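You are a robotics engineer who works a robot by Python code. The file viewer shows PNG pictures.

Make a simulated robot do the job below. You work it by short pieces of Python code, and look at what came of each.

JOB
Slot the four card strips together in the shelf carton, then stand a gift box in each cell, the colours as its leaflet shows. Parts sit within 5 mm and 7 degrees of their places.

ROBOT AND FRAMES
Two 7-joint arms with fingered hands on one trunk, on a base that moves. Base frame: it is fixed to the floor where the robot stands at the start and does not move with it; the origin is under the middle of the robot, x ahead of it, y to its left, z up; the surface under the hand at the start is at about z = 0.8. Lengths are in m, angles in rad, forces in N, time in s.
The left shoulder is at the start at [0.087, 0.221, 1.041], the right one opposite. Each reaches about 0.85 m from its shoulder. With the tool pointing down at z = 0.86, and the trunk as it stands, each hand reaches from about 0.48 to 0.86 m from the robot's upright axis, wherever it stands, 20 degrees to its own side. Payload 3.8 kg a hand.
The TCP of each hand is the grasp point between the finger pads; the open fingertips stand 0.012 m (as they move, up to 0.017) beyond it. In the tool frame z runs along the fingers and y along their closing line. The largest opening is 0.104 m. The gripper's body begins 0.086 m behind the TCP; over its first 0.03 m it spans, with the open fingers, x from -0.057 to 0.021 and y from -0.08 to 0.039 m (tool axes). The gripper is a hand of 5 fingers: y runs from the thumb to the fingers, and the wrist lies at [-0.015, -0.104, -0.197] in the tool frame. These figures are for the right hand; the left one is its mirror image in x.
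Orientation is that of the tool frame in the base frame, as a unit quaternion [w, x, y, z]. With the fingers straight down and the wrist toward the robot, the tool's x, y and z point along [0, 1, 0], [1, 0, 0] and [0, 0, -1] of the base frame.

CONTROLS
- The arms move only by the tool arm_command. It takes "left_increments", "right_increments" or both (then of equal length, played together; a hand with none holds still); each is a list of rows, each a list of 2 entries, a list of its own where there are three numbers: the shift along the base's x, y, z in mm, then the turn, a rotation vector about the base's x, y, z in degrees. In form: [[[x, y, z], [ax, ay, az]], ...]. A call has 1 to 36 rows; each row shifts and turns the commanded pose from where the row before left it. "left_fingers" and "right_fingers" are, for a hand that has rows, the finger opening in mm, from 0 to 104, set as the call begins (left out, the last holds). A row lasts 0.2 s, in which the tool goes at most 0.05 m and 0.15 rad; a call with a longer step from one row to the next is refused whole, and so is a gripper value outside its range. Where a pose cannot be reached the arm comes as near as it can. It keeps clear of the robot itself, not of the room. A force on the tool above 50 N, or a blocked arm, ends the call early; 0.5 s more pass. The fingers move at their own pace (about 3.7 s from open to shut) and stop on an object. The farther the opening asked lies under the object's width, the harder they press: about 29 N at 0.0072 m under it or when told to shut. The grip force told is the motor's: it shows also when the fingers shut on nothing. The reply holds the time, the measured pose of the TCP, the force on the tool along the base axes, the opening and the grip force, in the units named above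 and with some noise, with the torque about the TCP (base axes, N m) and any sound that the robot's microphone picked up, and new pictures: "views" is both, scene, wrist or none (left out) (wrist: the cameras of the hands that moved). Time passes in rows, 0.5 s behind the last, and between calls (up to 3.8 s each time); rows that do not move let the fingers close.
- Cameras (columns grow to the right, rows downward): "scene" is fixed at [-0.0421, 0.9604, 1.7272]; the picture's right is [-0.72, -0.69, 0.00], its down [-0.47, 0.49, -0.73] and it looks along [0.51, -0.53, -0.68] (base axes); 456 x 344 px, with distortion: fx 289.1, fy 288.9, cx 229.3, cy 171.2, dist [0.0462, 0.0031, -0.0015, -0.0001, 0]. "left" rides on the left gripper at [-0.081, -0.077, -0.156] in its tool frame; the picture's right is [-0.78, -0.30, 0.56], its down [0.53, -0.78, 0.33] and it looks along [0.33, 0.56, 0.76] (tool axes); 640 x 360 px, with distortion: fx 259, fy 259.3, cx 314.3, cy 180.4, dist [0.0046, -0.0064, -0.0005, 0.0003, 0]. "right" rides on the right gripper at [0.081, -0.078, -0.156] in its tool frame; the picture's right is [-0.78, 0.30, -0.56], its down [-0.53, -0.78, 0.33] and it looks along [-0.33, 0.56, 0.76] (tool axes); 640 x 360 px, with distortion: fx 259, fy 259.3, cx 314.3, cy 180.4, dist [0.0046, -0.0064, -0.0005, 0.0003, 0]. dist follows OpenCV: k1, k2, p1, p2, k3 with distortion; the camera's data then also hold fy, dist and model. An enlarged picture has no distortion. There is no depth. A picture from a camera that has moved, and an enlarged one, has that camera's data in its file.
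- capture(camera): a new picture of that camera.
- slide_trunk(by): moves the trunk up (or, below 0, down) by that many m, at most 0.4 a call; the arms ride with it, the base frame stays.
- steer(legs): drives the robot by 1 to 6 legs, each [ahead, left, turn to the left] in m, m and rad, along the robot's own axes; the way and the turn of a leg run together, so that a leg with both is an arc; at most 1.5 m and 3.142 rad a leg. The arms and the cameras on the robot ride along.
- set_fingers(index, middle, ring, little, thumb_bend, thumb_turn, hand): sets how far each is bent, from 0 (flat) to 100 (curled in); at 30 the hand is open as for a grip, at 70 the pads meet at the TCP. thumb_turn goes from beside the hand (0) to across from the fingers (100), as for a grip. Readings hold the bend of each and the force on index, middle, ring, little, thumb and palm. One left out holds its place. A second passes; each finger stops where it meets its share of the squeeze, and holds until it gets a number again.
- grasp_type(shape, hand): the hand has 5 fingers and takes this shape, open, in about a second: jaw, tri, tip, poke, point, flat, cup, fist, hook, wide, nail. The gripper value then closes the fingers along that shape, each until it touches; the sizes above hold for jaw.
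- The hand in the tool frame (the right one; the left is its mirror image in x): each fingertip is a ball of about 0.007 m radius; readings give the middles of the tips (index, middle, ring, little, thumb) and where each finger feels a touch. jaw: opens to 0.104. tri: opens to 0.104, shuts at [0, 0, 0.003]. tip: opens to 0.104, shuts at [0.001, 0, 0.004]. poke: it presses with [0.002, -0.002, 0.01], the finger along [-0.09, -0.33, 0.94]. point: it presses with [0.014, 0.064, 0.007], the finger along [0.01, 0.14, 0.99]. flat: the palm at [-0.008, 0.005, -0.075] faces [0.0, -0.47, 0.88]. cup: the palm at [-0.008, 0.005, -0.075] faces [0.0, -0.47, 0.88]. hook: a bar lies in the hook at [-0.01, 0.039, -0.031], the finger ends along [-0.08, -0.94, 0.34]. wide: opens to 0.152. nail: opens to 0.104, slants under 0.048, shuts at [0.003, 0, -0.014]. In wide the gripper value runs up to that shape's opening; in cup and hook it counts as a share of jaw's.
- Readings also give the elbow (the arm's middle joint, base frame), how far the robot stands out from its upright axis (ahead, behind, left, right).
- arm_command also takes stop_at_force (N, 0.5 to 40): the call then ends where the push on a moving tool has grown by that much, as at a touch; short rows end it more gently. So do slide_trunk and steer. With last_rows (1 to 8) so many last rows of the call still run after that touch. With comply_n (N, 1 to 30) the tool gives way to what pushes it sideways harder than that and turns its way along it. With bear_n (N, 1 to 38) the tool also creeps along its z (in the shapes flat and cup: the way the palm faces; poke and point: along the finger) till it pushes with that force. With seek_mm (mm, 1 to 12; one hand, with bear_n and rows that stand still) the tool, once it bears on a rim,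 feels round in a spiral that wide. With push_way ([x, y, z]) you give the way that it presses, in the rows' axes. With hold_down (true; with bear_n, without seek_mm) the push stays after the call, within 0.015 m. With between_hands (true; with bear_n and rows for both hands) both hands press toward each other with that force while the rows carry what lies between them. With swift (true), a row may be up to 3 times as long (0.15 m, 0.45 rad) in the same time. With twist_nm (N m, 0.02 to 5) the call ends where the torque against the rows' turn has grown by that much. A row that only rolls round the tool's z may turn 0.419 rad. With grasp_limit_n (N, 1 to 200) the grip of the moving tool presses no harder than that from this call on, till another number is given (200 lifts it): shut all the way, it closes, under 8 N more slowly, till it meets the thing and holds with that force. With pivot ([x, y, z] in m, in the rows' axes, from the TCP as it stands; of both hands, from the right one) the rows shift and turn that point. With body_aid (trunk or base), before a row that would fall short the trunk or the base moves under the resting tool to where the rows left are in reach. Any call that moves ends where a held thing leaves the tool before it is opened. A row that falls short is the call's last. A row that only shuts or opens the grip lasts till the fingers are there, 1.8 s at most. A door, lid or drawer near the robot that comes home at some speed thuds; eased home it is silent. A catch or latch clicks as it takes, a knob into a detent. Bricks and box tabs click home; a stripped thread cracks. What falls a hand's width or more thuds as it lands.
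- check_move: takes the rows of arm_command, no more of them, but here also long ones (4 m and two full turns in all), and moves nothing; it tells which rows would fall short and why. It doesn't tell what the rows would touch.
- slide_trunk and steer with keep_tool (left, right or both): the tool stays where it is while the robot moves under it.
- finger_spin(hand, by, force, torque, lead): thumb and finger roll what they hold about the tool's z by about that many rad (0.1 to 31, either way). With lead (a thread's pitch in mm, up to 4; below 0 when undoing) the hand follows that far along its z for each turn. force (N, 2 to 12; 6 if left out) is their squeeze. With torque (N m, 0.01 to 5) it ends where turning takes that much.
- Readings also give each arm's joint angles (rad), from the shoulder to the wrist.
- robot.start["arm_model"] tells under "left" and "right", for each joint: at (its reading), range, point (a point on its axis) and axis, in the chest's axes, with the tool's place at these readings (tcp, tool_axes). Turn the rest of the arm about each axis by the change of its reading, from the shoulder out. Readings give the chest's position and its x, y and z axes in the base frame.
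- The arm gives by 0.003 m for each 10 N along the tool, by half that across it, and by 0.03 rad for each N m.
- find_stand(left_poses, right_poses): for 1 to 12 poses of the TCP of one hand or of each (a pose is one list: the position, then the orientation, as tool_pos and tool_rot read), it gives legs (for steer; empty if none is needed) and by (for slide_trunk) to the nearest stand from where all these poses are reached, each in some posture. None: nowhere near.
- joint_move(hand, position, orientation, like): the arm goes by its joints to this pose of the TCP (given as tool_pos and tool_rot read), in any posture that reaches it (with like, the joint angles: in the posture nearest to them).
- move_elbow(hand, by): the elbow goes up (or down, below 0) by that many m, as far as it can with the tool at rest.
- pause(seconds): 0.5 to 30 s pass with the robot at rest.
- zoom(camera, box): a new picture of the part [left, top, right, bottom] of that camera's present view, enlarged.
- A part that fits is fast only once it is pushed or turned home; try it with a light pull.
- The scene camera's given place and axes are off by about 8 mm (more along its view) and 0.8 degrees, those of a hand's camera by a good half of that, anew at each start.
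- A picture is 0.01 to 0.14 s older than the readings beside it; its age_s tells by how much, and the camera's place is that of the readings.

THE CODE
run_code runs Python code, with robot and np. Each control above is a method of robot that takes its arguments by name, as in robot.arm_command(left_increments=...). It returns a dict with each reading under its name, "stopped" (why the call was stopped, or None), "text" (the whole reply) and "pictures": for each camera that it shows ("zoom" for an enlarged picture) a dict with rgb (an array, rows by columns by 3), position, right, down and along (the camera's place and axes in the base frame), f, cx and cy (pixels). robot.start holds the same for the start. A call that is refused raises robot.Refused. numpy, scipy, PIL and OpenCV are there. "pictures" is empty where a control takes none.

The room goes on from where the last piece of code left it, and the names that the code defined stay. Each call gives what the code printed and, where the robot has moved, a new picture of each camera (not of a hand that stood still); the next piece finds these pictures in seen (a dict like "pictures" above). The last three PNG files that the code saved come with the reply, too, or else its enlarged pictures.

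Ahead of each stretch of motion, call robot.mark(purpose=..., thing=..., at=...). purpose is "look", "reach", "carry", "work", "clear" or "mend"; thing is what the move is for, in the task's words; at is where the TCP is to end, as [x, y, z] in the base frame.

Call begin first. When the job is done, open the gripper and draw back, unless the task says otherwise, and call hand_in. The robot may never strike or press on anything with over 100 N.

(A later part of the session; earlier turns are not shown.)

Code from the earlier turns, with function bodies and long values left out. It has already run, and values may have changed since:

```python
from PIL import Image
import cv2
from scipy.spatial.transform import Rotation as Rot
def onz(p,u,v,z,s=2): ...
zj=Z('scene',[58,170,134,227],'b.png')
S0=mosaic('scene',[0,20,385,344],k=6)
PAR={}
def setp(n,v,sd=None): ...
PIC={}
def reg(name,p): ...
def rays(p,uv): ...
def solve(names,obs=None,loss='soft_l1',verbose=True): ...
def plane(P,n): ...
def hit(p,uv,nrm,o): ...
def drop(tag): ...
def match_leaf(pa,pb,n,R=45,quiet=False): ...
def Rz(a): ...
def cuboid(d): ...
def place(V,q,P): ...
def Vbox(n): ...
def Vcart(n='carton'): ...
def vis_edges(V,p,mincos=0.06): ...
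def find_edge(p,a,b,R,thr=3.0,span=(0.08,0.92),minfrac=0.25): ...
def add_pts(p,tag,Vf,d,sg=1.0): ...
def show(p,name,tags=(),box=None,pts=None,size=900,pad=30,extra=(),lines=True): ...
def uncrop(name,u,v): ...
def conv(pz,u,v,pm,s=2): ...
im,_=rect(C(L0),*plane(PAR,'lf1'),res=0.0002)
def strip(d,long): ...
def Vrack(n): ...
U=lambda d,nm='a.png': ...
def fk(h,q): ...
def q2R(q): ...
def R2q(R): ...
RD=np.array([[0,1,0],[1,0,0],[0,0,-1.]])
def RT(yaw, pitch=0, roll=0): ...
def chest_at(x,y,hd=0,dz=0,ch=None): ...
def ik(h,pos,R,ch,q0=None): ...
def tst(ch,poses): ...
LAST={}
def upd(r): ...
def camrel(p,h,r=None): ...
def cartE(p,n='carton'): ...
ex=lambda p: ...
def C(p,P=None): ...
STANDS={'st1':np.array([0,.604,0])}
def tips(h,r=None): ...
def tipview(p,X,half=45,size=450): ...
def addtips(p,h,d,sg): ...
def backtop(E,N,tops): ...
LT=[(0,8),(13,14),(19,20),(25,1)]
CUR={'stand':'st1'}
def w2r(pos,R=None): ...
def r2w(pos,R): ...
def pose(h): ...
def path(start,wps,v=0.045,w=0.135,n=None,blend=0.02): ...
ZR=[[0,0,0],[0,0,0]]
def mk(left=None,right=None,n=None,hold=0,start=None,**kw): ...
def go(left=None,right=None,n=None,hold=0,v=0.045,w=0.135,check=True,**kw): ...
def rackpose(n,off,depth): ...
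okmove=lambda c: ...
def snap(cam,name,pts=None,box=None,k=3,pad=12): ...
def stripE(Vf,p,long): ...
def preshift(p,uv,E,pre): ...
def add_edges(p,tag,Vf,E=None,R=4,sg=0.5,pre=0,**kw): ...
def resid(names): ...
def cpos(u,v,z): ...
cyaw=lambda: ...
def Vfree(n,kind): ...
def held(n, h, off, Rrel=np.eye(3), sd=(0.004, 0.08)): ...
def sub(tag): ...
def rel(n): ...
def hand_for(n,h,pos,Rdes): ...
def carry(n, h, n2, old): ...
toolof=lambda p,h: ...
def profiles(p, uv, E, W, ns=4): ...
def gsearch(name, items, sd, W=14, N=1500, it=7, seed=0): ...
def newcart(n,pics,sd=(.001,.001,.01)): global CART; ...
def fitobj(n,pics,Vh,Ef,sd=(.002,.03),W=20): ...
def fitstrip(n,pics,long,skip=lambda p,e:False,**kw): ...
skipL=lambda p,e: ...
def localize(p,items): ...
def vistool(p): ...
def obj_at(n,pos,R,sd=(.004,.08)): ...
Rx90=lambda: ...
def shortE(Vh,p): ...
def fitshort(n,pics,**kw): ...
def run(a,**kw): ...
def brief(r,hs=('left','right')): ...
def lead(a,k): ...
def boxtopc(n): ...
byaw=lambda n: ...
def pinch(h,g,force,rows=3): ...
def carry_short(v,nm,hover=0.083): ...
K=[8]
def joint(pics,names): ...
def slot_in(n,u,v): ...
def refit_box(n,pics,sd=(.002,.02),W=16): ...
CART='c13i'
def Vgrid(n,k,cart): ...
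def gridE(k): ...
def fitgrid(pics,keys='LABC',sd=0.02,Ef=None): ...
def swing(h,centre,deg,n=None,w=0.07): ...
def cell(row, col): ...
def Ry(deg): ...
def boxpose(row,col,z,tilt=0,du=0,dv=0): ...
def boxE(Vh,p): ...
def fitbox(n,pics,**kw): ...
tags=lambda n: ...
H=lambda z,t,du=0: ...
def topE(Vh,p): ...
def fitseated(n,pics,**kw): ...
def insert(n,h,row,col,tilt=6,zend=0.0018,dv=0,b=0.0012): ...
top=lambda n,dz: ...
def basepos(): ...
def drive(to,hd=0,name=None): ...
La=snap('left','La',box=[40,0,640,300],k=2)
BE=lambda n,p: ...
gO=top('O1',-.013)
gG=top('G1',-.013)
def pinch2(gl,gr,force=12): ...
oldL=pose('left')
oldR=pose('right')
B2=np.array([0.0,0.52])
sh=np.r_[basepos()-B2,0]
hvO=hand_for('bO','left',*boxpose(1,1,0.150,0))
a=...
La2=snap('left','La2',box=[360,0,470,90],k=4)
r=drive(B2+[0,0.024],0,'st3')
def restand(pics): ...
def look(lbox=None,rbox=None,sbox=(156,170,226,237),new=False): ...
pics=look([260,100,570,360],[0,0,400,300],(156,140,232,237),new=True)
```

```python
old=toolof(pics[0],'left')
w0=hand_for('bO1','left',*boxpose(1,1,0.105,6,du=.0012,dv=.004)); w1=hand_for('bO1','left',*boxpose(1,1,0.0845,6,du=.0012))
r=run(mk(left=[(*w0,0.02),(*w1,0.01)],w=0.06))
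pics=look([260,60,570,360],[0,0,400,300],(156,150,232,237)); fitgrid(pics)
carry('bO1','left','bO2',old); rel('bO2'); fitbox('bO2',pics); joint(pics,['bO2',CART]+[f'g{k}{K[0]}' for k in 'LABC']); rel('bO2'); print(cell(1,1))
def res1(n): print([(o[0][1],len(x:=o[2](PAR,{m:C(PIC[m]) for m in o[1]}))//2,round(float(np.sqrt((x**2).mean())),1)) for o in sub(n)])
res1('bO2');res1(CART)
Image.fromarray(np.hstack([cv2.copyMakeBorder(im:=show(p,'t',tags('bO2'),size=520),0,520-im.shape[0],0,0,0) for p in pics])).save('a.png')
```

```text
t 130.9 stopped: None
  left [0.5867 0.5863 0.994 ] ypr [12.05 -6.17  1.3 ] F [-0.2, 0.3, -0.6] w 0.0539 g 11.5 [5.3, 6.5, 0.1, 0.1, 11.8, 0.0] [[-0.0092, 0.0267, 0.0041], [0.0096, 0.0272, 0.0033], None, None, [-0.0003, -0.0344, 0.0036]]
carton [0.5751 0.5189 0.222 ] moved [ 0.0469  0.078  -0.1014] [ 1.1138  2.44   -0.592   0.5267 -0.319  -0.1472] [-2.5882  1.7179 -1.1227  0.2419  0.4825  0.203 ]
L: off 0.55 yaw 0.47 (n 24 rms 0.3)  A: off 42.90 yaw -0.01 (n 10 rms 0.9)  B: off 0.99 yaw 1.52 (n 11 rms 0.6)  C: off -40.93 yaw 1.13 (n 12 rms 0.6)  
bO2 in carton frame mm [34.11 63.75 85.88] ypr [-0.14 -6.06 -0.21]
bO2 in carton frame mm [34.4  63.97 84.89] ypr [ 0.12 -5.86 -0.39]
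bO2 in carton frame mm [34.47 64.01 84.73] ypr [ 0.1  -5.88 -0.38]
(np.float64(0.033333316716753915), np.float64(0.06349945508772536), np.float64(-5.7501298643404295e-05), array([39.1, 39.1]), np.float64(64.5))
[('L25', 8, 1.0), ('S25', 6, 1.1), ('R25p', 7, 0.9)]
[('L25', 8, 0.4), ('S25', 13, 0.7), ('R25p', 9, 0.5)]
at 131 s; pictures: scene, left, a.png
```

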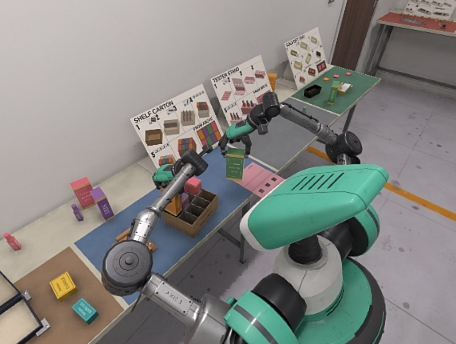

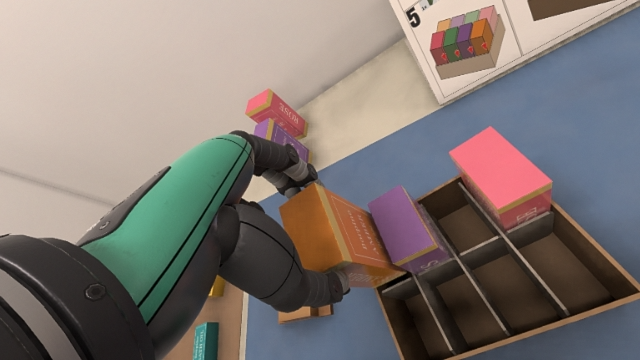

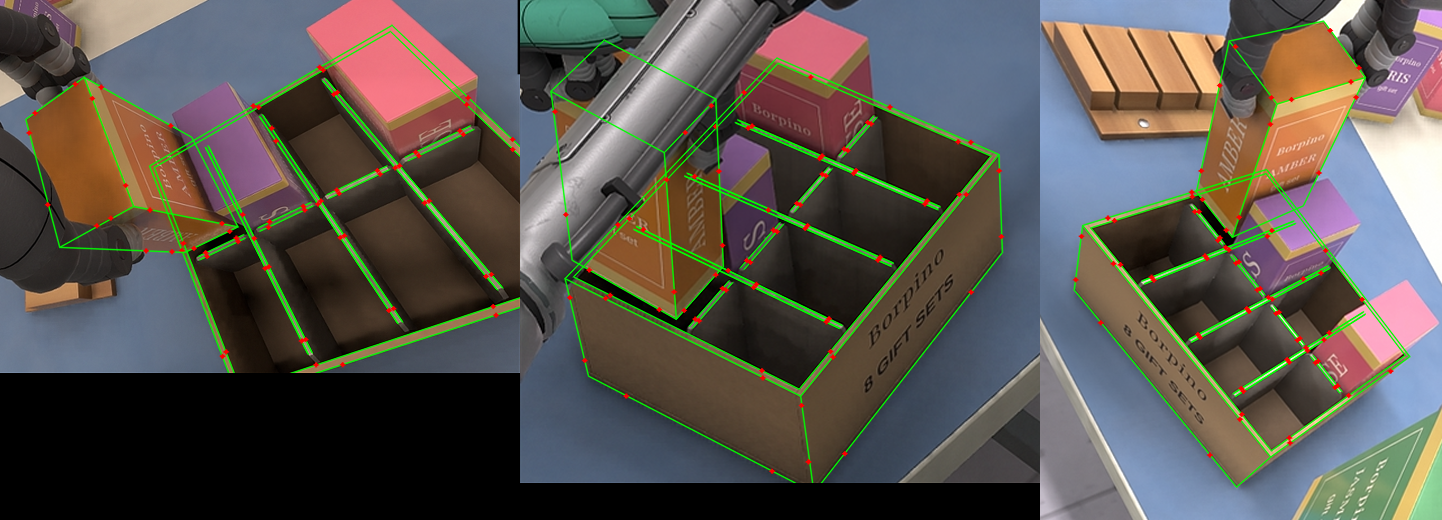

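```python
def views(pics,tg,name='a.png',size=450,lines=True):
    Image.fromarray(np.hstack([cv2.copyMakeBorder(im:=show(p,'t',tg,size=size,lines=lines),0,size-im.shape[0],0,0,0) for p in pics])).save(name)
old=toolof(pics[0],'left')
r=insert('bO2','left',1,1)
pics=look([260,60,600,360],[0,0,400,300],(156,160,232,237)); fitgrid(pics)
carry('bO2','left','bO3',old); rel('bO3'); fitseated('bO3',pics); res1('bO3'); views(pics,tags('bO3'),lines=False)
```

```text
t 136.4 stopped: stopped in row 21 (left hand): the force on the tool changed by as much as was asked; the 
  left [0.597  0.5873 0.9123] ypr [12.09 -0.28  1.84] F [-1.0, 0.6, 2.1] w 0.0543 g 11.5 [5.8, 6.5, 0.1, 0.1, 12.0, 0.0] [[-0.0091, 0.0281, 0.0038], [0.0087, 0.0267, 0.0038], None, None, [-0.0007, -0.0338, 0.003]]
carton [0.5751 0.5188 0.2247] moved [-0.0488  0.0873  0.1424] [-0.5684 -0.17    0.9383 -0.8047  0.1798 -1.423 ] [-2.6768  2.0576 -1.5574  0.3089  0.5173  0.2566]
L: off 0.50 yaw 0.45 (n 24 rms 0.3)  A: off 43.13 yaw 0.09 (n 6 rms 0.5)  B: off 0.87 yaw 1.54 (n 10 rms 0.5)  C: off -41.02 yaw 1.18 (n 12 rms 0.6)  
bO3 in carton frame mm [33.74 63.68  2.77] ypr [0.   0.01 0.25]
bO3 in carton frame mm [33.08 64.37  3.77] ypr [0.16 0.54 0.92]
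[('L26', 5, 1.1), ('S26', 6, 1.1), ('R26p', 5, 1.2)]
at 136 s; pictures: scene, left, a.png
```

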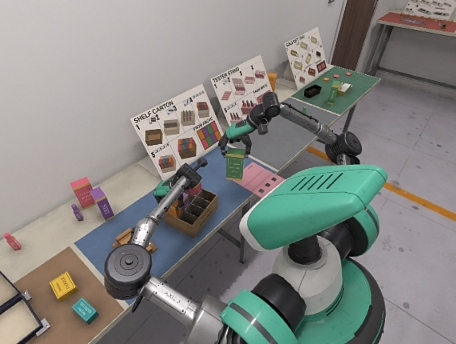

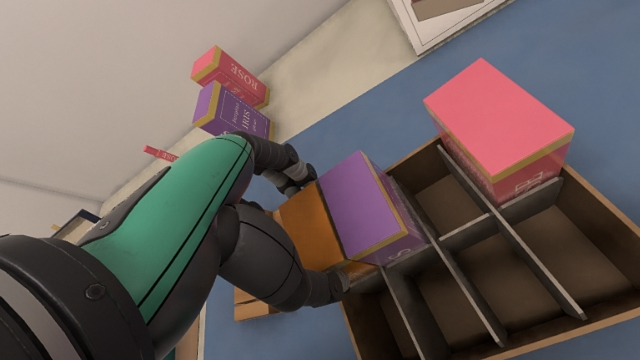

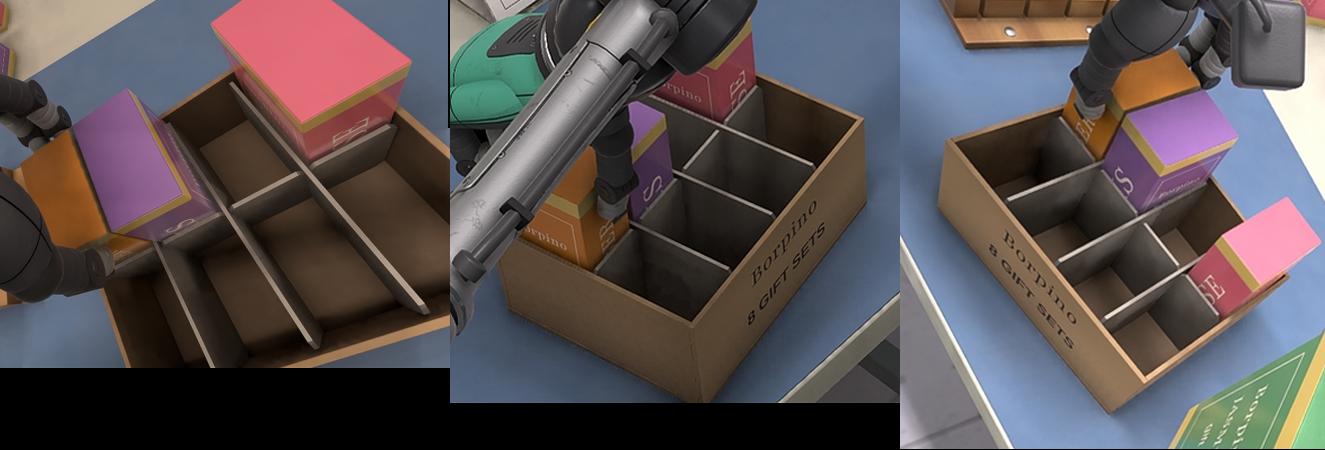

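```python
Sg=snap('scene','Sg',box=[200,128,276,185],k=6)
carry('bG','right','bG1',oldR); rel('bG1'); fitbox('bG1',[pics[2],Sg],sd=(.003,.04),W=28); res1('bG1'); old=toolof(pics[2],'right')
w0=hand_for('bG1','right',*boxpose(1,3,0.150,6,du=.0012)); w1=hand_for('bG1','right',*boxpose(1,3,0.0845,6,du=.0012))
pl,_=pose('left')
robot.mark(purpose='clear',thing='orange gift box',at=[0.56,0.75,1.04])
r=upd(robot.arm_command(left_increments=[ZR],left_fingers=76)); brief(r,['left'])
assert r['left_grasp_force']<1
robot.mark(purpose='carry',thing='green gift box',at=w2r(hand_for('bG1','right',*boxpose(1,3,0.0038))[0]).tolist())
def both(al,ar,dl=0,dr=0):
    L=[ZR]*dl+al['left_increments'];R=[ZR]*dr+ar['right_increments'];n=max(len(L),len(R))
    return {'left_increments':L+[ZR]*(n-len(L)),'right_increments':R+[ZR]*(n-len(R))}
a=both(mk(left=[(pl+[0,0,0.045],None,0.028),(np.array([0.56,0.75,1.04]),RT(-36))]),mk(right=[(*w0,0.035),(w0[0]-[0,0,0.012],None,0.008),(*w1,0.016)]),dr=3)
r=run(a)
pics=look([260,0,640,300],[60,80,400,360],(156,140,232,237)); fitgrid(pics)
carry('bG1','right','bG2',old); rel('bG2'); fitbox('bG2',pics); joint(pics,['bG2',CART]+[f'g{k}{K[0]}' for k in 'LABC']); rel('bG2'); print(cell(1,3)); res1('bG2');res1(CART); views(pics,tags('bG2'))
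```

```text
bG1 in carton frame mm [-113.56 -140.12  151.11] ypr [22.28 -0.38  0.32]
bG1 in carton frame mm [-115.03 -138.3   152.45] ypr [21.15 -0.6   1.71]
[('R26p', 8, 0.9), ('Sg', 7, 0.5)]
t 137.9 stopped: None
  left [0.5976 0.5878 0.9113] ypr [12.09 -0.44  1.83] F [0.14, 0.14, 0.75] w 0.0751 g 0.1 [0.1, 0.0, 0.0, 0.0, 0.0, 0.0] 
t 142.0 stopped: None
  left [0.5583 0.7506 1.0422] ypr [-35.82   0.15  -0.05] F [0.1, 0.2, -0.1] w 0.0751 g 0.2 [0.0, 0.1, 0.0, 0.0, 0.0, 0.0] 
  right [0.6046 0.5054 0.9939] ypr [15.46 -5.56 -1.82] F [0.3, 0.2, -0.2] w 0.0546 g 12.2 [4.9, 6.1, 0.0, 0.1, 11.2, 0.0] [[0.009, 0.0305, 0.0038], [-0.0088, 0.0302, 0.0043], None, None, [-0.0003, -0.0313, 0.0027]]
carton [0.575  0.519  0.2254] moved [-0.0676  0.1324  0.0406] [ 2.3219  1.9958  0.1935  0.3846 -0.5226 -0.2794] [-1.3107  0.0622 -1.5867  0.0957  0.6261  0.192 ]
L: off 0.60 yaw 0.38 (n 24 rms 0.3)  A: off 43.09 yaw 0.00 (n 10 rms 0.5)  B: off 0.95 yaw 1.60 (n 7 rms 0.7)  C: off -41.24 yaw 0.81 (n 10 rms 0.6)  
bG2 in carton frame mm [ 35.89 -19.59  85.96] ypr [ 1.59 -6.04 -0.23]
bG2 in carton frame mm [ 36.92 -20.59  84.49] ypr [ 1.98 -5.81 -0.22]
bG2 in carton frame mm [ 36.92 -20.62  84.47] ypr [ 1.95 -5.82 -0.19]
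(np.float64(0.03368336776717929), np.float64(-0.019453492564656102), np.float64(0.02100386746847855), array([40.1, 40.9]), np.float64(63.8))
[('L27', 6, 0.7), ('S27', 8, 0.6), ('R27p', 8, 0.7)]
[('L27', 9, 0.9), ('S27', 11, 0.5), ('R27p', 6, 0.4)]
at 142 s; pictures: scene, right, left, a.png
```

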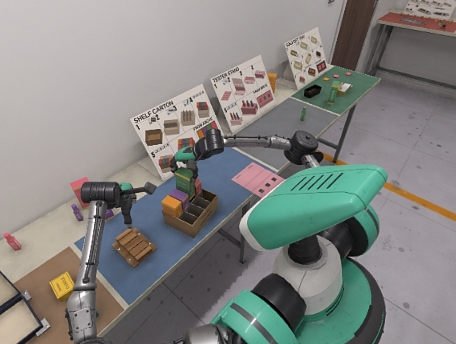

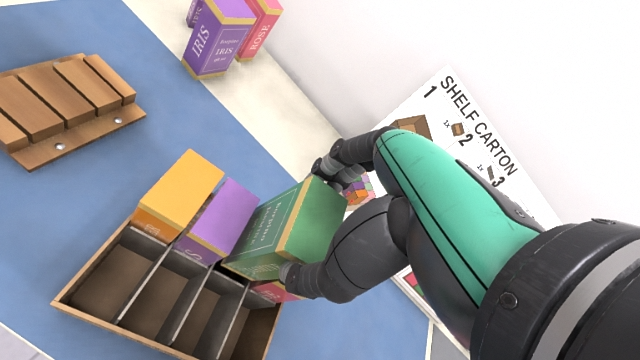

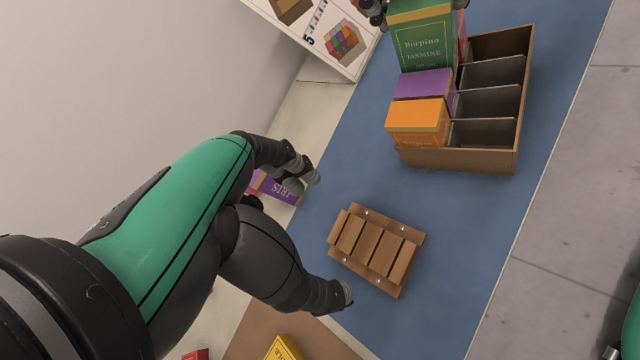

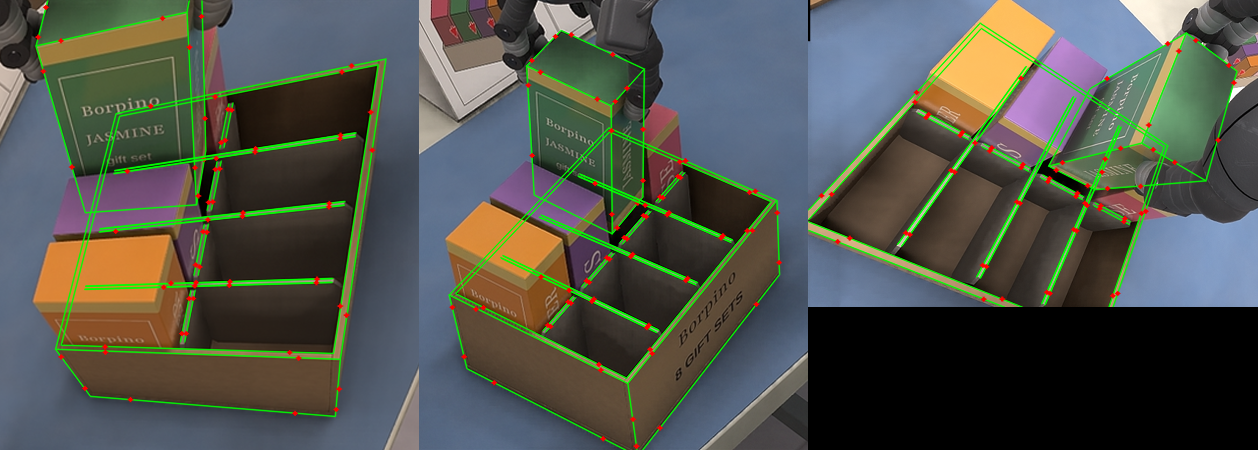

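```python
def gridE(k):
    if k=='L': return [(a+o,b+o) for a,b in LT for o in(0,26)]
    return [(o,1+o,sp) for o in(0,14) for sp in((0.54,0.76),(0.76,0.98))]
fitgrid(pics); print(cell(1,3))
old=toolof(pics[2],'right')
r=insert('bG2','right',1,3)
pics=look([260,0,640,300],[0,60,400,360],(156,160,232,237)); fitgrid(pics)
carry('bG2','right','bG3',old); rel('bG3'); fitseated('bG3',pics); res1('bG3'); views(pics,tags('bG3'),lines=False)
```

```text
L: off 0.59 yaw 0.38 (n 24 rms 0.3)  A: off 43.06 yaw -0.04 (n 12 rms 0.1)  B: off 0.79 yaw 1.39 (n 12 rms 0.2)  C: off -41.15 yaw 0.99 (n 12 rms 0.2)  
(np.float64(0.03367663893564645), np.float64(-0.0194924434413645), np.float64(0.020787493630806564), array([39.8, 40.3]), np.float64(63.8))
t 147.4 stopped: stopped in row 21 (right hand): the force on the tool changed by as much as was asked; the
  right [0.6114 0.5085 0.9127] ypr [14.62  0.28 -1.52] F [0.6, -0.5, 1.5] w 0.0545 g 11.6 [5.1, 6.6, 0.0, 0.1, 11.2, 0.1] [[0.0094, 0.0295, 0.003], [-0.0084, 0.0301, 0.0041], None, None, [-0.0002, -0.031, 0.0031]]
carton [0.5749 0.519  0.2257] moved [-0.1064  0.0889  0.032 ] [ 2.1543  1.9211  0.1098  0.4057 -0.4937 -0.2373] [ 0.2597  1.1322 -0.1463  0.3034 -0.1252  0.0724]
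L: off 0.51 yaw 0.38 (n 20 rms 0.4)  A: off 43.07 yaw -0.04 (n 12 rms 0.3)  B: off 0.80 yaw 1.38 (n 12 rms 0.3)  C: off -41.12 yaw 1.01 (n 12 rms 0.3)  
bG3 in carton frame mm [ 33.17 -19.16   2.7 ] ypr [1.08 0.01 0.05]
bG3 in carton frame mm [ 32.65 -20.99   4.2 ] ypr [ 0.56  0.4  -1.1 ]
[('L28', 5, 0.4), ('S28', 5, 1.1), ('R28p', 5, 0.9)]
at 147 s; pictures: scene, right, a.png
```

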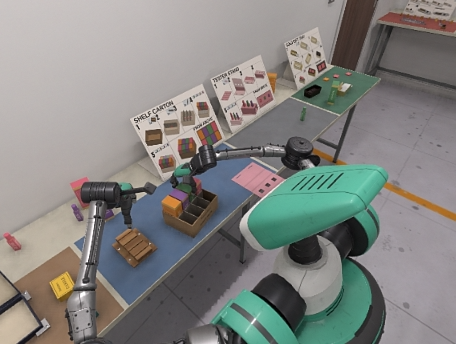

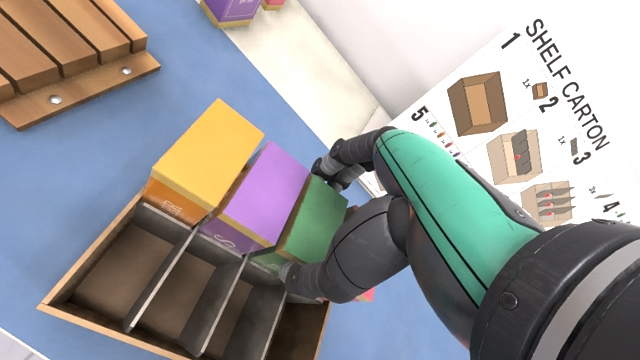

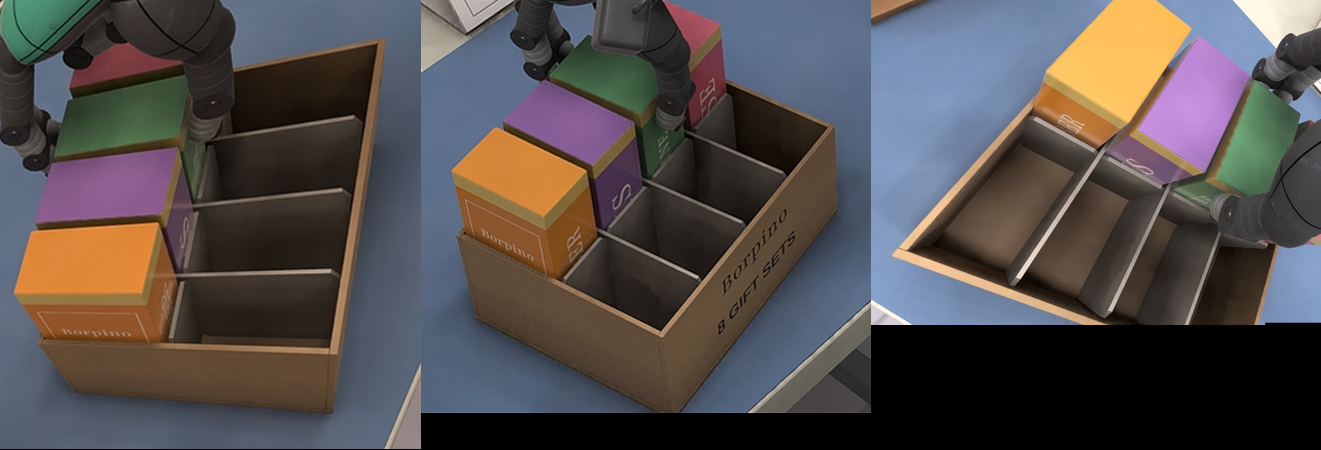

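```python
cs=C(S0); z_=PAR['z0'][0]-0.002; cl=C(La)
pl2=plane(PAR,'lf2'); E2=hit(cs,np.array([[974,299],[917,125]])/.6,*pl2); print('leaflet2 right edge',E2)
show(La,'tmp',['O1','O2','G2'],size=900)
print('wall',onz(cl,*uncrop('tmp',148,218),z_,1),'leaflet3 foot',onz(cl,*uncrop('tmp',352,156),z_,1),onz(cl,*uncrop('tmp',180,159),z_,1),'lf2 foot',onz(cl,*uncrop('tmp',221,436),z_,1))
print('wall left',onz(cs,*conv(zj,0,455,S0),z_,1),onz(cs,*conv(zj,770,0,S0),z_,1))
RO=RT(byaw('O2')-90,0,25); gO=top('O2',-.014)
def handpts(h,p,R,op=0.058):
    s=1 if h=='right' else -1; y=op/2+0.028
    L=[(x*s,yy,z) for x,yy,z in[(.018,y,0),(-.018,y,0),(.024,y,-.04),(-.058,.045,-.05),(-.058,.045,-.09),(.021,.039,-.116),(-.057,.039,-.116),(-.057,-.08,-.086),(-.057,-.08,-.116),(.021,-.08,-.1),(0,-y,0),(0,-.07,-.05),(-.015,-.104,-.197),(.081,-.078,-.156)]]
    return np.array(L)@R.T+p
X=handpts('left',gO,RO); print(np.c_[X,(X-pl2[1])@pl2[0]].round(3))
poses=[('O2','left',gO,RO),('O2up','left',gO+[0,0,.06],RO),('G2','right',top('G2',-.013),RT(byaw('G2')+90)),('G2up','right',top('G2',.14),RT(byaw('G2')+90))]
for b in[(0.12,-.50,-25),(0.14,-.56,-20),(0.15,-.5,-20)]:
    print(b);tst(chest_at(*b),poses)
poses=[('O2','left',cpos(-.033,-.063,.112),RT(cyaw()-90,0,25)),('O2up','left',cpos(-.04,-.063,.25),RT(cyaw()-90,0,29)),('G2','right',cpos(-.033,.021,.112),RT(cyaw()+90)),('G2up','right',cpos(-.04,.021,.25),RT(cyaw()+90,0,-4))]
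for b in[(0.0,.53,0),(0.05,.55,0)]:
    print(b);tst(chest_at(*b),poses)
```

```text
leaflet2 right edge [[ 0.8436 -0.4184  0.8039]
 [ 0.9935 -0.4189  1.0629]]
wall [ 1.0406 -0.5916  0.7987] leaflet3 foot [ 0.8489 -0.6653  0.7987] [ 1.0373 -0.6593  0.7987] lf2 foot [ 0.8479 -0.4252  0.7987]
wall left [1.0041 0.8571 0.7987] [1.0129 0.5569 0.7987]
[[ 0.976 -0.573  0.901 -0.062]
 [ 1.005 -0.557  0.917 -0.08 ]
 [ 0.957 -0.584  0.935 -0.028]
 [ 1.012 -0.54   0.979 -0.055]
 [ 0.998 -0.548  1.015 -0.024]
 [ 0.922 -0.582  1.005  0.037]
 [ 0.984 -0.548  1.038 -0.001]
 [ 0.938 -0.438  1.011  0.023]
 [ 0.927 -0.444  1.038  0.046]
 [ 0.871 -0.475  0.991  0.071]
 [ 0.936 -0.466  0.909 -0.026]
 [ 0.911 -0.464  0.954  0.018]
 [ 0.852 -0.458  1.094  0.139]
 [ 0.803 -0.514  1.016  0.143]]
(0.12, -0.5, -25)
O2        left   err 0.000 marg 0.87(j6) [ 1.6   0.65 -0.87  0.98  1.03 -1.14 -0.59] elb [ 0.58 -0.3   1.  ]
O2up      left   err 0.000 marg 0.76(j6) [ 1.72  0.6  -0.84  0.91  1.02 -1.24 -0.63] elb [ 0.58 -0.31  1.03]
G2        right  err 0.000 marg 0.66(j4) [ 1.68  0.49 -1.21  1.85  1.2  -1.32  0.5 ] elb [ 0.3  -0.95  1.01]
G2up      right  err 0.000 marg 0.44(j6) [ 1.92  0.35 -1.01  1.63  1.39 -1.57  0.43] elb [ 0.33 -0.92  1.08]
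(0.14, -0.56, -20)
O2        left   err 0.000 marg 0.86(j6) [ 1.58  0.69 -0.89  1.09  1.1  -1.15 -0.62] elb [ 0.58 -0.3   1.  ]
O2up      left   err 0.000 marg 0.75(j6) [ 1.69  0.64 -0.84  1.02  1.09 -1.26 -0.65] elb [ 0.58 -0.32  1.02]
G2        right  err 0.000 marg 0.52(j4) [ 1.7   0.5  -1.24  2.    1.14 -1.38  0.72] elb [ 0.36 -1.    1.01]
G2up      right  err 0.000 marg 0.40(j6) [ 1.95  0.37 -1.03  1.77  1.38 -1.61  0.64] elb [ 0.38 -0.97  1.09]
(0.15, -0.5, -20)
O2        left   err 0.000 marg 0.82(j6) [ 1.57  0.56 -0.84  1.07  0.96 -1.18 -0.53] elb [ 0.59 -0.28  0.99]
O2up      left   err 0.000 marg 0.78(j6) [ 1.75  0.56 -0.96  1.01  1.08 -1.23 -0.53] elb [ 0.6  -0.29  1.03]
G2        right  err 0.000 marg 0.45(j4) [ 1.65  0.69 -1.17  2.06  1.21 -1.35  0.6 ] elb [ 0.33 -0.97  1.01]
G2up      right  err 0.000 marg 0.40(j6) [ 1.91  0.54 -0.98  1.83  1.44 -1.61  0.54] elb [ 0.36 -0.95  1.08]
(0.0, 0.53, 0)
O2        left   err 0.000 marg 0.74(j4) [ 1.63  0.37 -1.18  1.77  1.07 -1.23 -0.16] elb [0.37 0.83 0.99]
O2up      left   err 0.000 marg 0.65(j6) [ 1.95  0.32 -1.14  1.67  1.28 -1.36 -0.17] elb [0.37 0.82 1.08]
G2        right  err 0.000 marg 0.50(j6) [ 1.64  0.43 -1.08  1.42  1.81 -1.51 -0.83] elb [0.36 0.21 1.  ]
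G2up      right  err 0.000 marg 0.40(j6) [ 1.94  0.4  -1.07  1.32  1.96 -1.61 -0.76] elb [0.36 0.22 1.08]
(0.05, 0.55, 0)
O2        left   err 0.000 marg 0.60(j4) [ 1.64  0.35 -1.21  1.91  1.01 -1.29  0.  ] elb [0.42 0.84 0.99]
O2up      left   err 0.000 marg 0.66(j6) [ 2.04  0.31 -1.21  1.79  1.31 -1.35  0.01] elb [0.42 0.84 1.11]
G2        right  err 0.000 marg 0.48(j6) [ 1.53  0.55 -0.98  1.69  1.78 -1.53 -0.7 ] elb [0.39 0.2  0.98]
G2up      right  err 0.000 marg 0.40(j6) [ 1.87  0.53 -0.99  1.59  1.97 -1.61 -0.62] elb [0.4  0.2  1.06]
at 147 s; pictures: none, as the robot has not moved
```

```python
pr,_=pose('right')
robot.mark(purpose='clear',thing='green gift box',at=w2r(pr+[0,0,0.06]).tolist())
r=upd(robot.arm_command(right_increments=[ZR],right_fingers=74)); brief(r,['right'])
assert r['right_grasp_force']<1
def basepose():
    ax=np.array(LAST['chest axes']); h0=np.arctan2(-ax[1][0],ax[1][1])+PAR[CUR['stand']][2]
    return (r2w(np.array(LAST['chest position']),np.eye(3))[0]-Rz(h0)@[0.0487,0,0])[:2],h0
def relw(p,R):
    c,h0=basepose(); return Rz(h0)@p+np.r_[c,0],Rz(h0)@R
robot.mark(purpose='reach',thing='second orange and green gift boxes',at=w2r(gO).tolist())
r=run(mk(right=[(pr+[0,0,0.05],None,0.028),relw([0.496,0.04,0.975],RT(42))],left=[relw([0.66,0.30,1.03],RT(-41,0,25))]),left_fingers=58)
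def drive2(wps,name):
    c,h0=basepose(); legs=[]
    for x,y,hd in wps:
        dth=np.radians(hd)-h0; d=Rz(h0+dth/2).T@np.r_[np.array([x,y])-c,0]/np.sinc(dth/2/np.pi); legs.append([float(d[0]),float(d[1]),float(dth)]); c=np.array([x,y]);h0+=dth
    r=upd(robot.steer(legs=legs)); c1=np.r_[r['robot x, y, heading'][:2],0]
    STANDS[name]=c1; setp(name,[0.001,0.001,0] if c1[1]>0.2 else [0,0,0],[.003,.003,.003]); CUR['stand']=name; brief(r); print(r['robot x, y, heading'],basepose()); return r
if not r['stopped']: r=drive2([(0.01,0.0,0),(0.13,-0.55,-20)],'st4')
```

```text
t 148.9 stopped: None
  right [0.6105 0.5088 0.9129] ypr [14.62  0.28 -1.52] F [0.38, 0.13, 0.8] w 0.073 g 0.1 [0.0, 0.0, 0.1, 0.1, 0.0, 0.1] 
t 151.1 stopped: None
  left [0.6553 0.8662 1.0299] ypr [-40.59  -0.09  25.  ] F [-0.4, -0.2, -0.1] w 0.0586 g 0.0 [0.0, 0.0, 0.1, 0.0, 0.0, 0.0] 
  right [0.4951 0.6042 0.9754] ypr [42.63  0.1  -0.05] F [-0.4, 0.0, -0.1] w 0.0731 g 0.2 [0.1, 0.0, 0.0, 0.1, 0.0, 0.0] 
t 157.8 stopped: None
  left [ 0.8434 -0.4909  1.0306] ypr [-60.7   -0.1   25.06] F [-0.5, 0.0, -0.1] w 0.0586 g 0.1 [0.0, 0.1, 0.0, 0.0, 0.0, 0.1] 
  right [ 0.5998 -0.6842  0.9742] ypr [22.17  0.1  -0.06] F [1.3, 0.9, -1.1] w 0.0731 g 0.0 [0.0, 0.0, 0.0, 0.0, 0.0, 0.0] 
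[0.119, -0.551, -0.345] (array([ 0.122 , -0.5516]), np.float64(-0.34597711811498766))
at 158 s; pictures: scene, right, left
```

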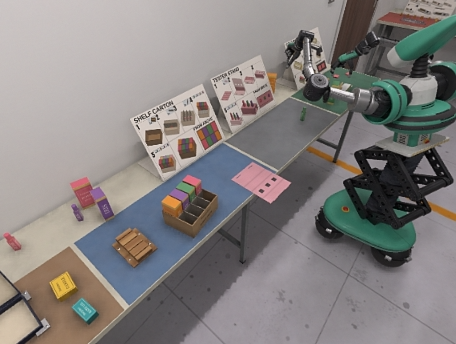

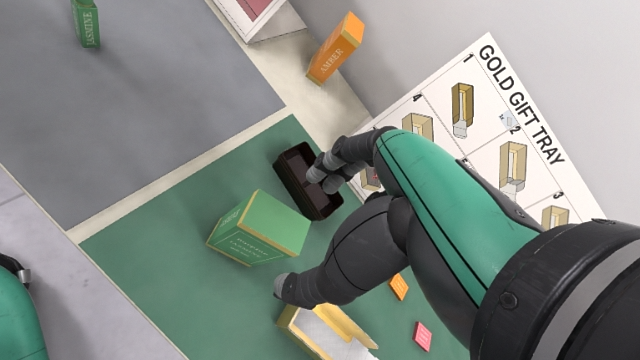

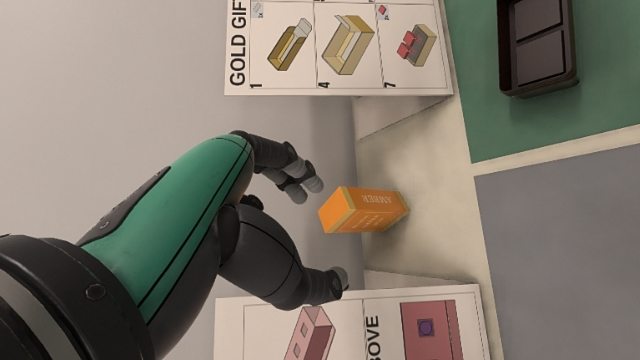

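```python
Lc=snap('left','Lc',box=[290,150,440,270],k=3); Rc_=snap('right','Rc',box=[150,0,420,280],k=2)
its=[(Lc,'O2'),(Rc_,'O2'),(Rc_,'G2')]
print(gsearch('st4',[(p,Vbox(n),BE(n,p)) for p,n in its],[.003,.003,.003],W=30),PAR['st4'])
for Rr in(3,1.8):
    for p,n in its: add_edges(p,n,Vbox(n),BE(n,p),R=Rr)
    joint([Lc,Rc_],['st4'])
print(PAR['st4'],PAR['n_Lc'],PAR['n_Rc']); resid(['Lc','Rc'])
PAR['n_Lc'][:]=0;PAR['n_Rc'][:]=0
refit_box('O2',[Lc]); refit_box('G2',[Rc_]); resid(['Lc','Rc'])
Image.fromarray(np.hstack([cv2.resize(show(Lc,'t',['O2'],size=450),(450,300)),cv2.resize(show(Rc_,'t',['G2'],size=450),(400,300))])).save('a.png')
```

```text
0.7689727457054457 [-0.0004 -0.0039  0.0049]
[-0.0005 -0.0034  0.0045] [ 0.0002  0.0018 -0.     -0.0001 -0.0001 -0.0004] [ 0.0005  0.0009 -0.0016 -0.0001  0.0001  0.0005]
('O2', 'Lc') 9 rms 1.2 max 2.8; ('O2', 'Rc') 9 rms 0.9 max 2.3; ('G2', 'Rc') 9 rms 1.1 max 2.7; 
O2 [ 0.9641 -0.5154  0.5075] moved [0.9675 0.0255 0.1799]
G2 [ 0.6114 -0.6744 -1.1872] moved [-0.4008  0.2476  0.03  ]
('O2', 'Lc') 9 rms 1.3 max 2.9; ('G2', 'Rc') 9 rms 1.3 max 3.1;
at 158 s; pictures: a.png
```

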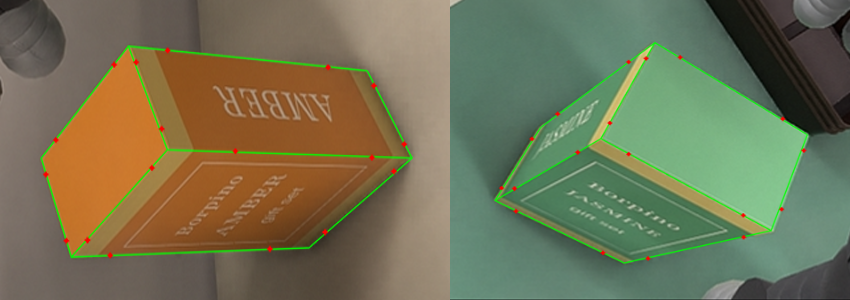

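```python
RO=RT(byaw('O2')-90,0,25); gO=top('O2',-.015); RG=RT(byaw('G2')+90); gG=top('G2',-.013)
r=run(mk(left=[(gO-0.055*RO[:,2],RO,0.035),(gO,None,0.014)],right=[(gG+[0,0,0.04],RG,0.02),(gG,None,0.014)]),right_fingers=56); print(gO,gG)
assert not r['stopped'] and not r.get('left_touch') and not r.get('right_touch') and np.linalg.norm(r['left_ft_force'])<3
r=pinch2(gO,gG)
obj_at('dO',np.r_[PAR['O2'][:2],PAR['z0']],Rz(PAR['O2'][2])); oldL=pose('left')
obj_at('dG',np.r_[PAR['G2'][:2],PAR['z0']],Rz(PAR['G2'][2])); oldR=pose('right')
```

```text
t 160.1 stopped: None
  left [ 0.9633 -0.5163  0.9073] ypr [-61.03   0.06  24.93] F [1.0, 0.2, -0.3] w 0.0586 g 0.0 [0.0, 0.1, 0.0, 0.1, 0.1, 0.1] 
  right [ 0.6128 -0.6747  0.9112] ypr [21.86  0.22  0.13] F [0.3, -0.7, -0.7] w 0.0555 g 0.0 [0.0, 0.0, 0.0, 0.0, 0.0, 0.0] 
[ 0.9641 -0.5154  0.908 ] [ 0.6114 -0.6744  0.91  ]
t 161.4 stopped: None
  left [ 0.9647 -0.5159  0.9099] ypr [-61.03   0.06  24.93] F [-0.1, -0.03, 0.25] w 0.0308 g 11.1 [1.4, 1.2, 0.0, 0.0, 2.5, 0.0] [[-0.0088, 0.0158, 0.0053], [0.0088, 0.0157, 0.0041], None, None, [0.0001, -0.0214, 0.0026]]
  right [ 0.6121 -0.6748  0.9093] ypr [21.86  0.22  0.13] F [0.18, 0.17, 0.13] w 0.0327 g 10.0 [0.5, 1.1, 0.0, 0.0, 1.2, 0.0] [[0.0088, 0.0164, 0.005], [-0.0088, 0.0157, 0.0041], None, None, [0.0, -0.0207, 0.0034]]
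at 161 s; pictures: scene, right, left
```

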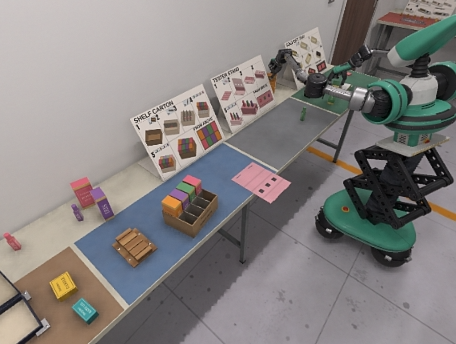

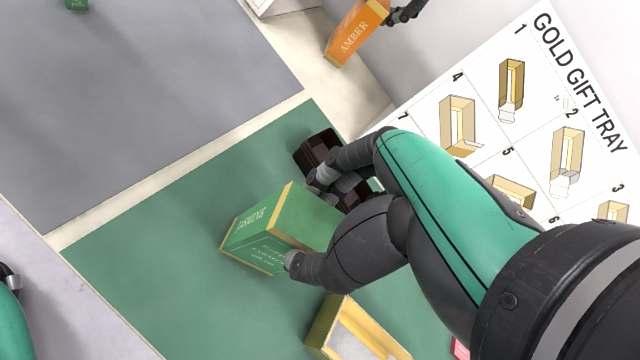

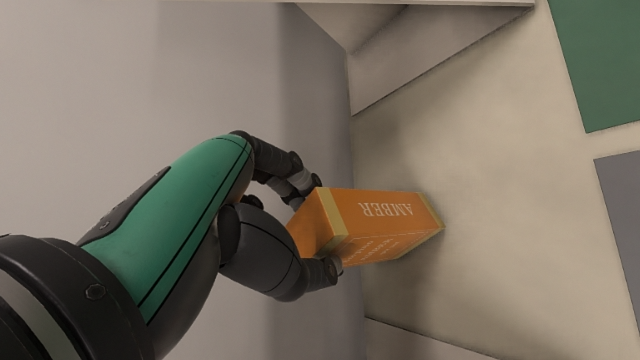

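```python
B3=np.array([0.02,0.54,0])
hvG=hand_for('dG','right',*boxpose(-1,2,0.150,0)); print(np.degrees(Rot.from_matrix(hvG[1]@RD.T).as_euler('ZYX')))
# the box is alike from both ends: take its frame turned by half a turn so that the right wrist stays on its own side
obj_at('dG',np.r_[PAR['G2'][:2],PAR['z0']],Rz(PAR['G2'][2]+np.pi))
hvG=hand_for('dG','right',*boxpose(-1,2,0.150,0)); print(np.degrees(Rot.from_matrix(hvG[1]@RD.T).as_euler('ZYX')))
robot.mark(purpose='carry',thing='second orange and green gift boxes',at=w2r(hvG[0]-[0,0,0.146]).tolist())
al=mk(left=[(oldL[0]+[-0.008,0,0.035],None,0.025),(oldL[0]+[-0.13,-0.005,0.12],None),relw([0.60,0.23,1.06],RT(-70,0,25))])
ar=mk(right=[(oldR[0]+[0,0,0.04],None,0.025),(oldR[0]+[0,0,0.105],None),relw(hvG[0]-B3,hvG[1])])
r=run(both(al,ar,1,1))
```

```text
[103.483    0.2236   0.1252]
[-76.517    0.2236   0.1252]
t 166.2 stopped: None
  left [ 0.7627 -0.5371  1.0588] ypr [-89.68  -0.25  24.96] F [0.3, -0.7, -1.1] w 0.0309 g 11.8 [5.9, 5.1, 0.0, 0.1, 11.1, 0.1] [[-0.0095, 0.0169, 0.0041], [0.0094, 0.0162, 0.0042], None, None, [0.0001, -0.0208, 0.0025]]
  right [ 0.6008 -0.7337  1.0602] ypr [-95.59   0.11  -0.01] F [0.5, -0.2, -1.1] w 0.0302 g 12.3 [6.8, 5.1, 0.1, 0.1, 11.9, 0.0] [[0.009, 0.0158, 0.0042], [-0.0087, 0.0176, 0.0034], None, None, [0.0006, -0.02, 0.0033]]
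at 166 s; pictures: scene, right, left
```

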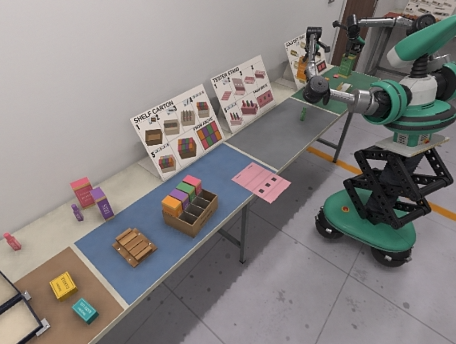

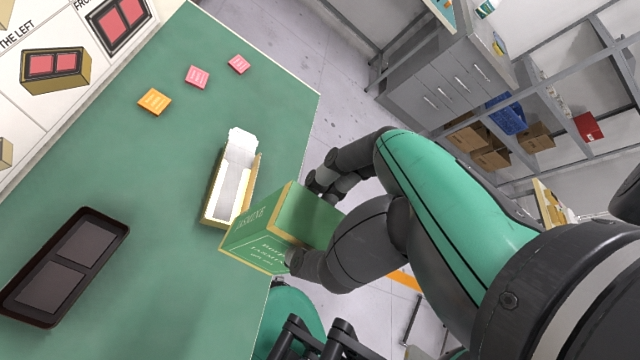

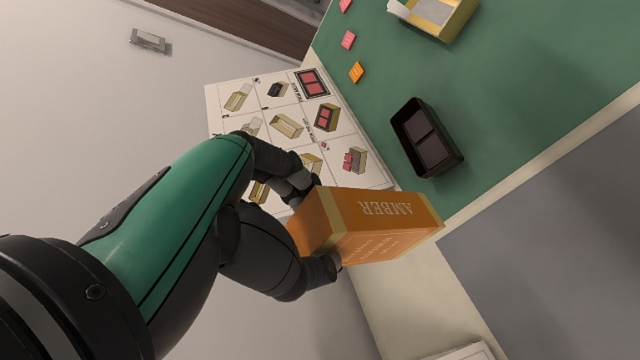

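```python
print(LAST['right_joint angles'],LAST['left_joint angles'],LAST['right_elbow'],LAST['chest position'])
def boxpose(row,col,z,tilt=0,du=0,dv=0):
    u,v,yaw,_,_=cell(row,col); return cpos(u+du,v+dv,z),Rz(PAR[CART][2]+yaw)@Ry(-tilt)
carry('dG','right','dG0',oldR)
for B in(B3,B3+[0.01,-0.025,0],B3+[-0.01,0.025,0]):
    W=[]
    for z,t in((0.1,4),(0.07,4),(0.058,0),(0.002,0)):
        p_,R_=hand_for('dG0','right',*boxpose(-1,2,z,t)); W.append(relw(p_-B,R_))
    print(robot.check_move(**mk(right=W,v=0.02))['text'][:90])
tst(chest_at(*B3),[('G2','right',cpos(-.033,.021,.112),RT(cyaw()-90))])
```

```text
[2.651, -0.017, -1.965, 1.223, 1.983, -2.011, 2.29] [2.143, 1.058, -1.356, 1.649, 1.813, -1.262, -0.712] [0.3385, -0.8298, 1.241] [0.1676, -0.5677, 1.0494]
every row is in reach
right fingertips at the last pose, as now bent (base frame): [[0.614
every row is in reach
right fingertips at the last pose, as now bent (base frame): [[0.613
every row is in reach
right fingertips at the last pose, as now bent (base frame): [[0.615
G2        right  err 0.000 marg 0.32(j6) [ 2.55 -0.07 -2.19  1.44  2.03 -1.68  2.49] elb [0.34 0.36 1.22]
at 166 s; pictures: scene
```

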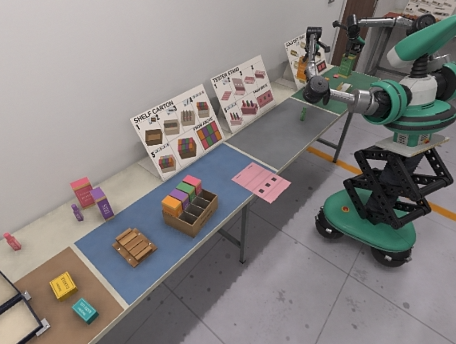

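```python
r=drive2([(0.02,0.0,0),(0.02,0.54,0)],'st5')
pics=look([260,0,640,300],[20,60,400,360],(156,130,232,237),new=True); fitgrid(pics)
carry('dG','right','dG1',oldR); rel('dG1'); fitbox('dG1',pics,sd=(.003,.04),W=28); print(cell(-1,2)); res1('dG1');res1(CART); views(pics,tags('dG1'))
```

```text
t 173.7 stopped: None
  left [0.603  0.7931 1.0577] ypr [-69.03  -0.16  24.99] F [-0.7, 0.7, -0.8] w 0.0307 g 12.4 [6.1, 4.9, 0.0, 0.1, 11.0, 0.0] [[-0.0094, 0.0166, 0.0044], [0.0089, 0.0156, 0.004], None, None, [-0.0005, -0.0206, 0.0028]]
  right [0.5234 0.552  1.0598] ypr [-75.18   0.     0.  ] F [-0.6, 0.5, -0.3] w 0.0297 g 12.0 [6.4, 5.6, 0.0, 0.1, 12.1, 0.1] [[0.0093, 0.0164, 0.0043], [-0.0089, 0.0176, 0.0043], None, None, [0.0, -0.0203, 0.0029]]
[0.0067, 0.5514, 0.013] (array([0.0096, 0.553 ]), np.float64(0.016300186377720276))
st5 [ 1.0672  2.2138 -1.1296]
carton [0.575  0.5189 0.2266] moved [ 0.0375 -0.0341  0.0486] [ 0.8891 -2.2295 -2.6233 -0.6631 -0.3292 -0.0548] [-1.5327  0.0523  0.02   -0.0061  0.1919  0.1953]
L: off 0.52 yaw 0.40 (n 11 rms 0.8)  A: off 43.13 yaw -0.15 (n 12 rms 0.8)  B: off 0.90 yaw 1.57 (n 6 rms 0.3)  C: off -41.21 yaw 0.94 (n 8 rms 0.5)  
dG1 in carton frame mm [-42.24  44.51 150.5 ] ypr [ 1.89  0.13 -0.22]
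dG1 in carton frame mm [-42.1   44.69 150.78] ypr [ 2.9  -0.35 -0.98]
(np.float64(-0.033131508167470736), np.float64(0.02160354335001751), np.float64(0.012375925324597544), array([40.2, 42. ]), np.float64(64.9))
[('S29', 8, 1.1), ('R29p', 7, 0.9)]
[('L29', 5, 0.8), ('S29', 12, 0.6), ('R29p', 9, 0.9)]
at 174 s; pictures: scene, right, left, a.png
```

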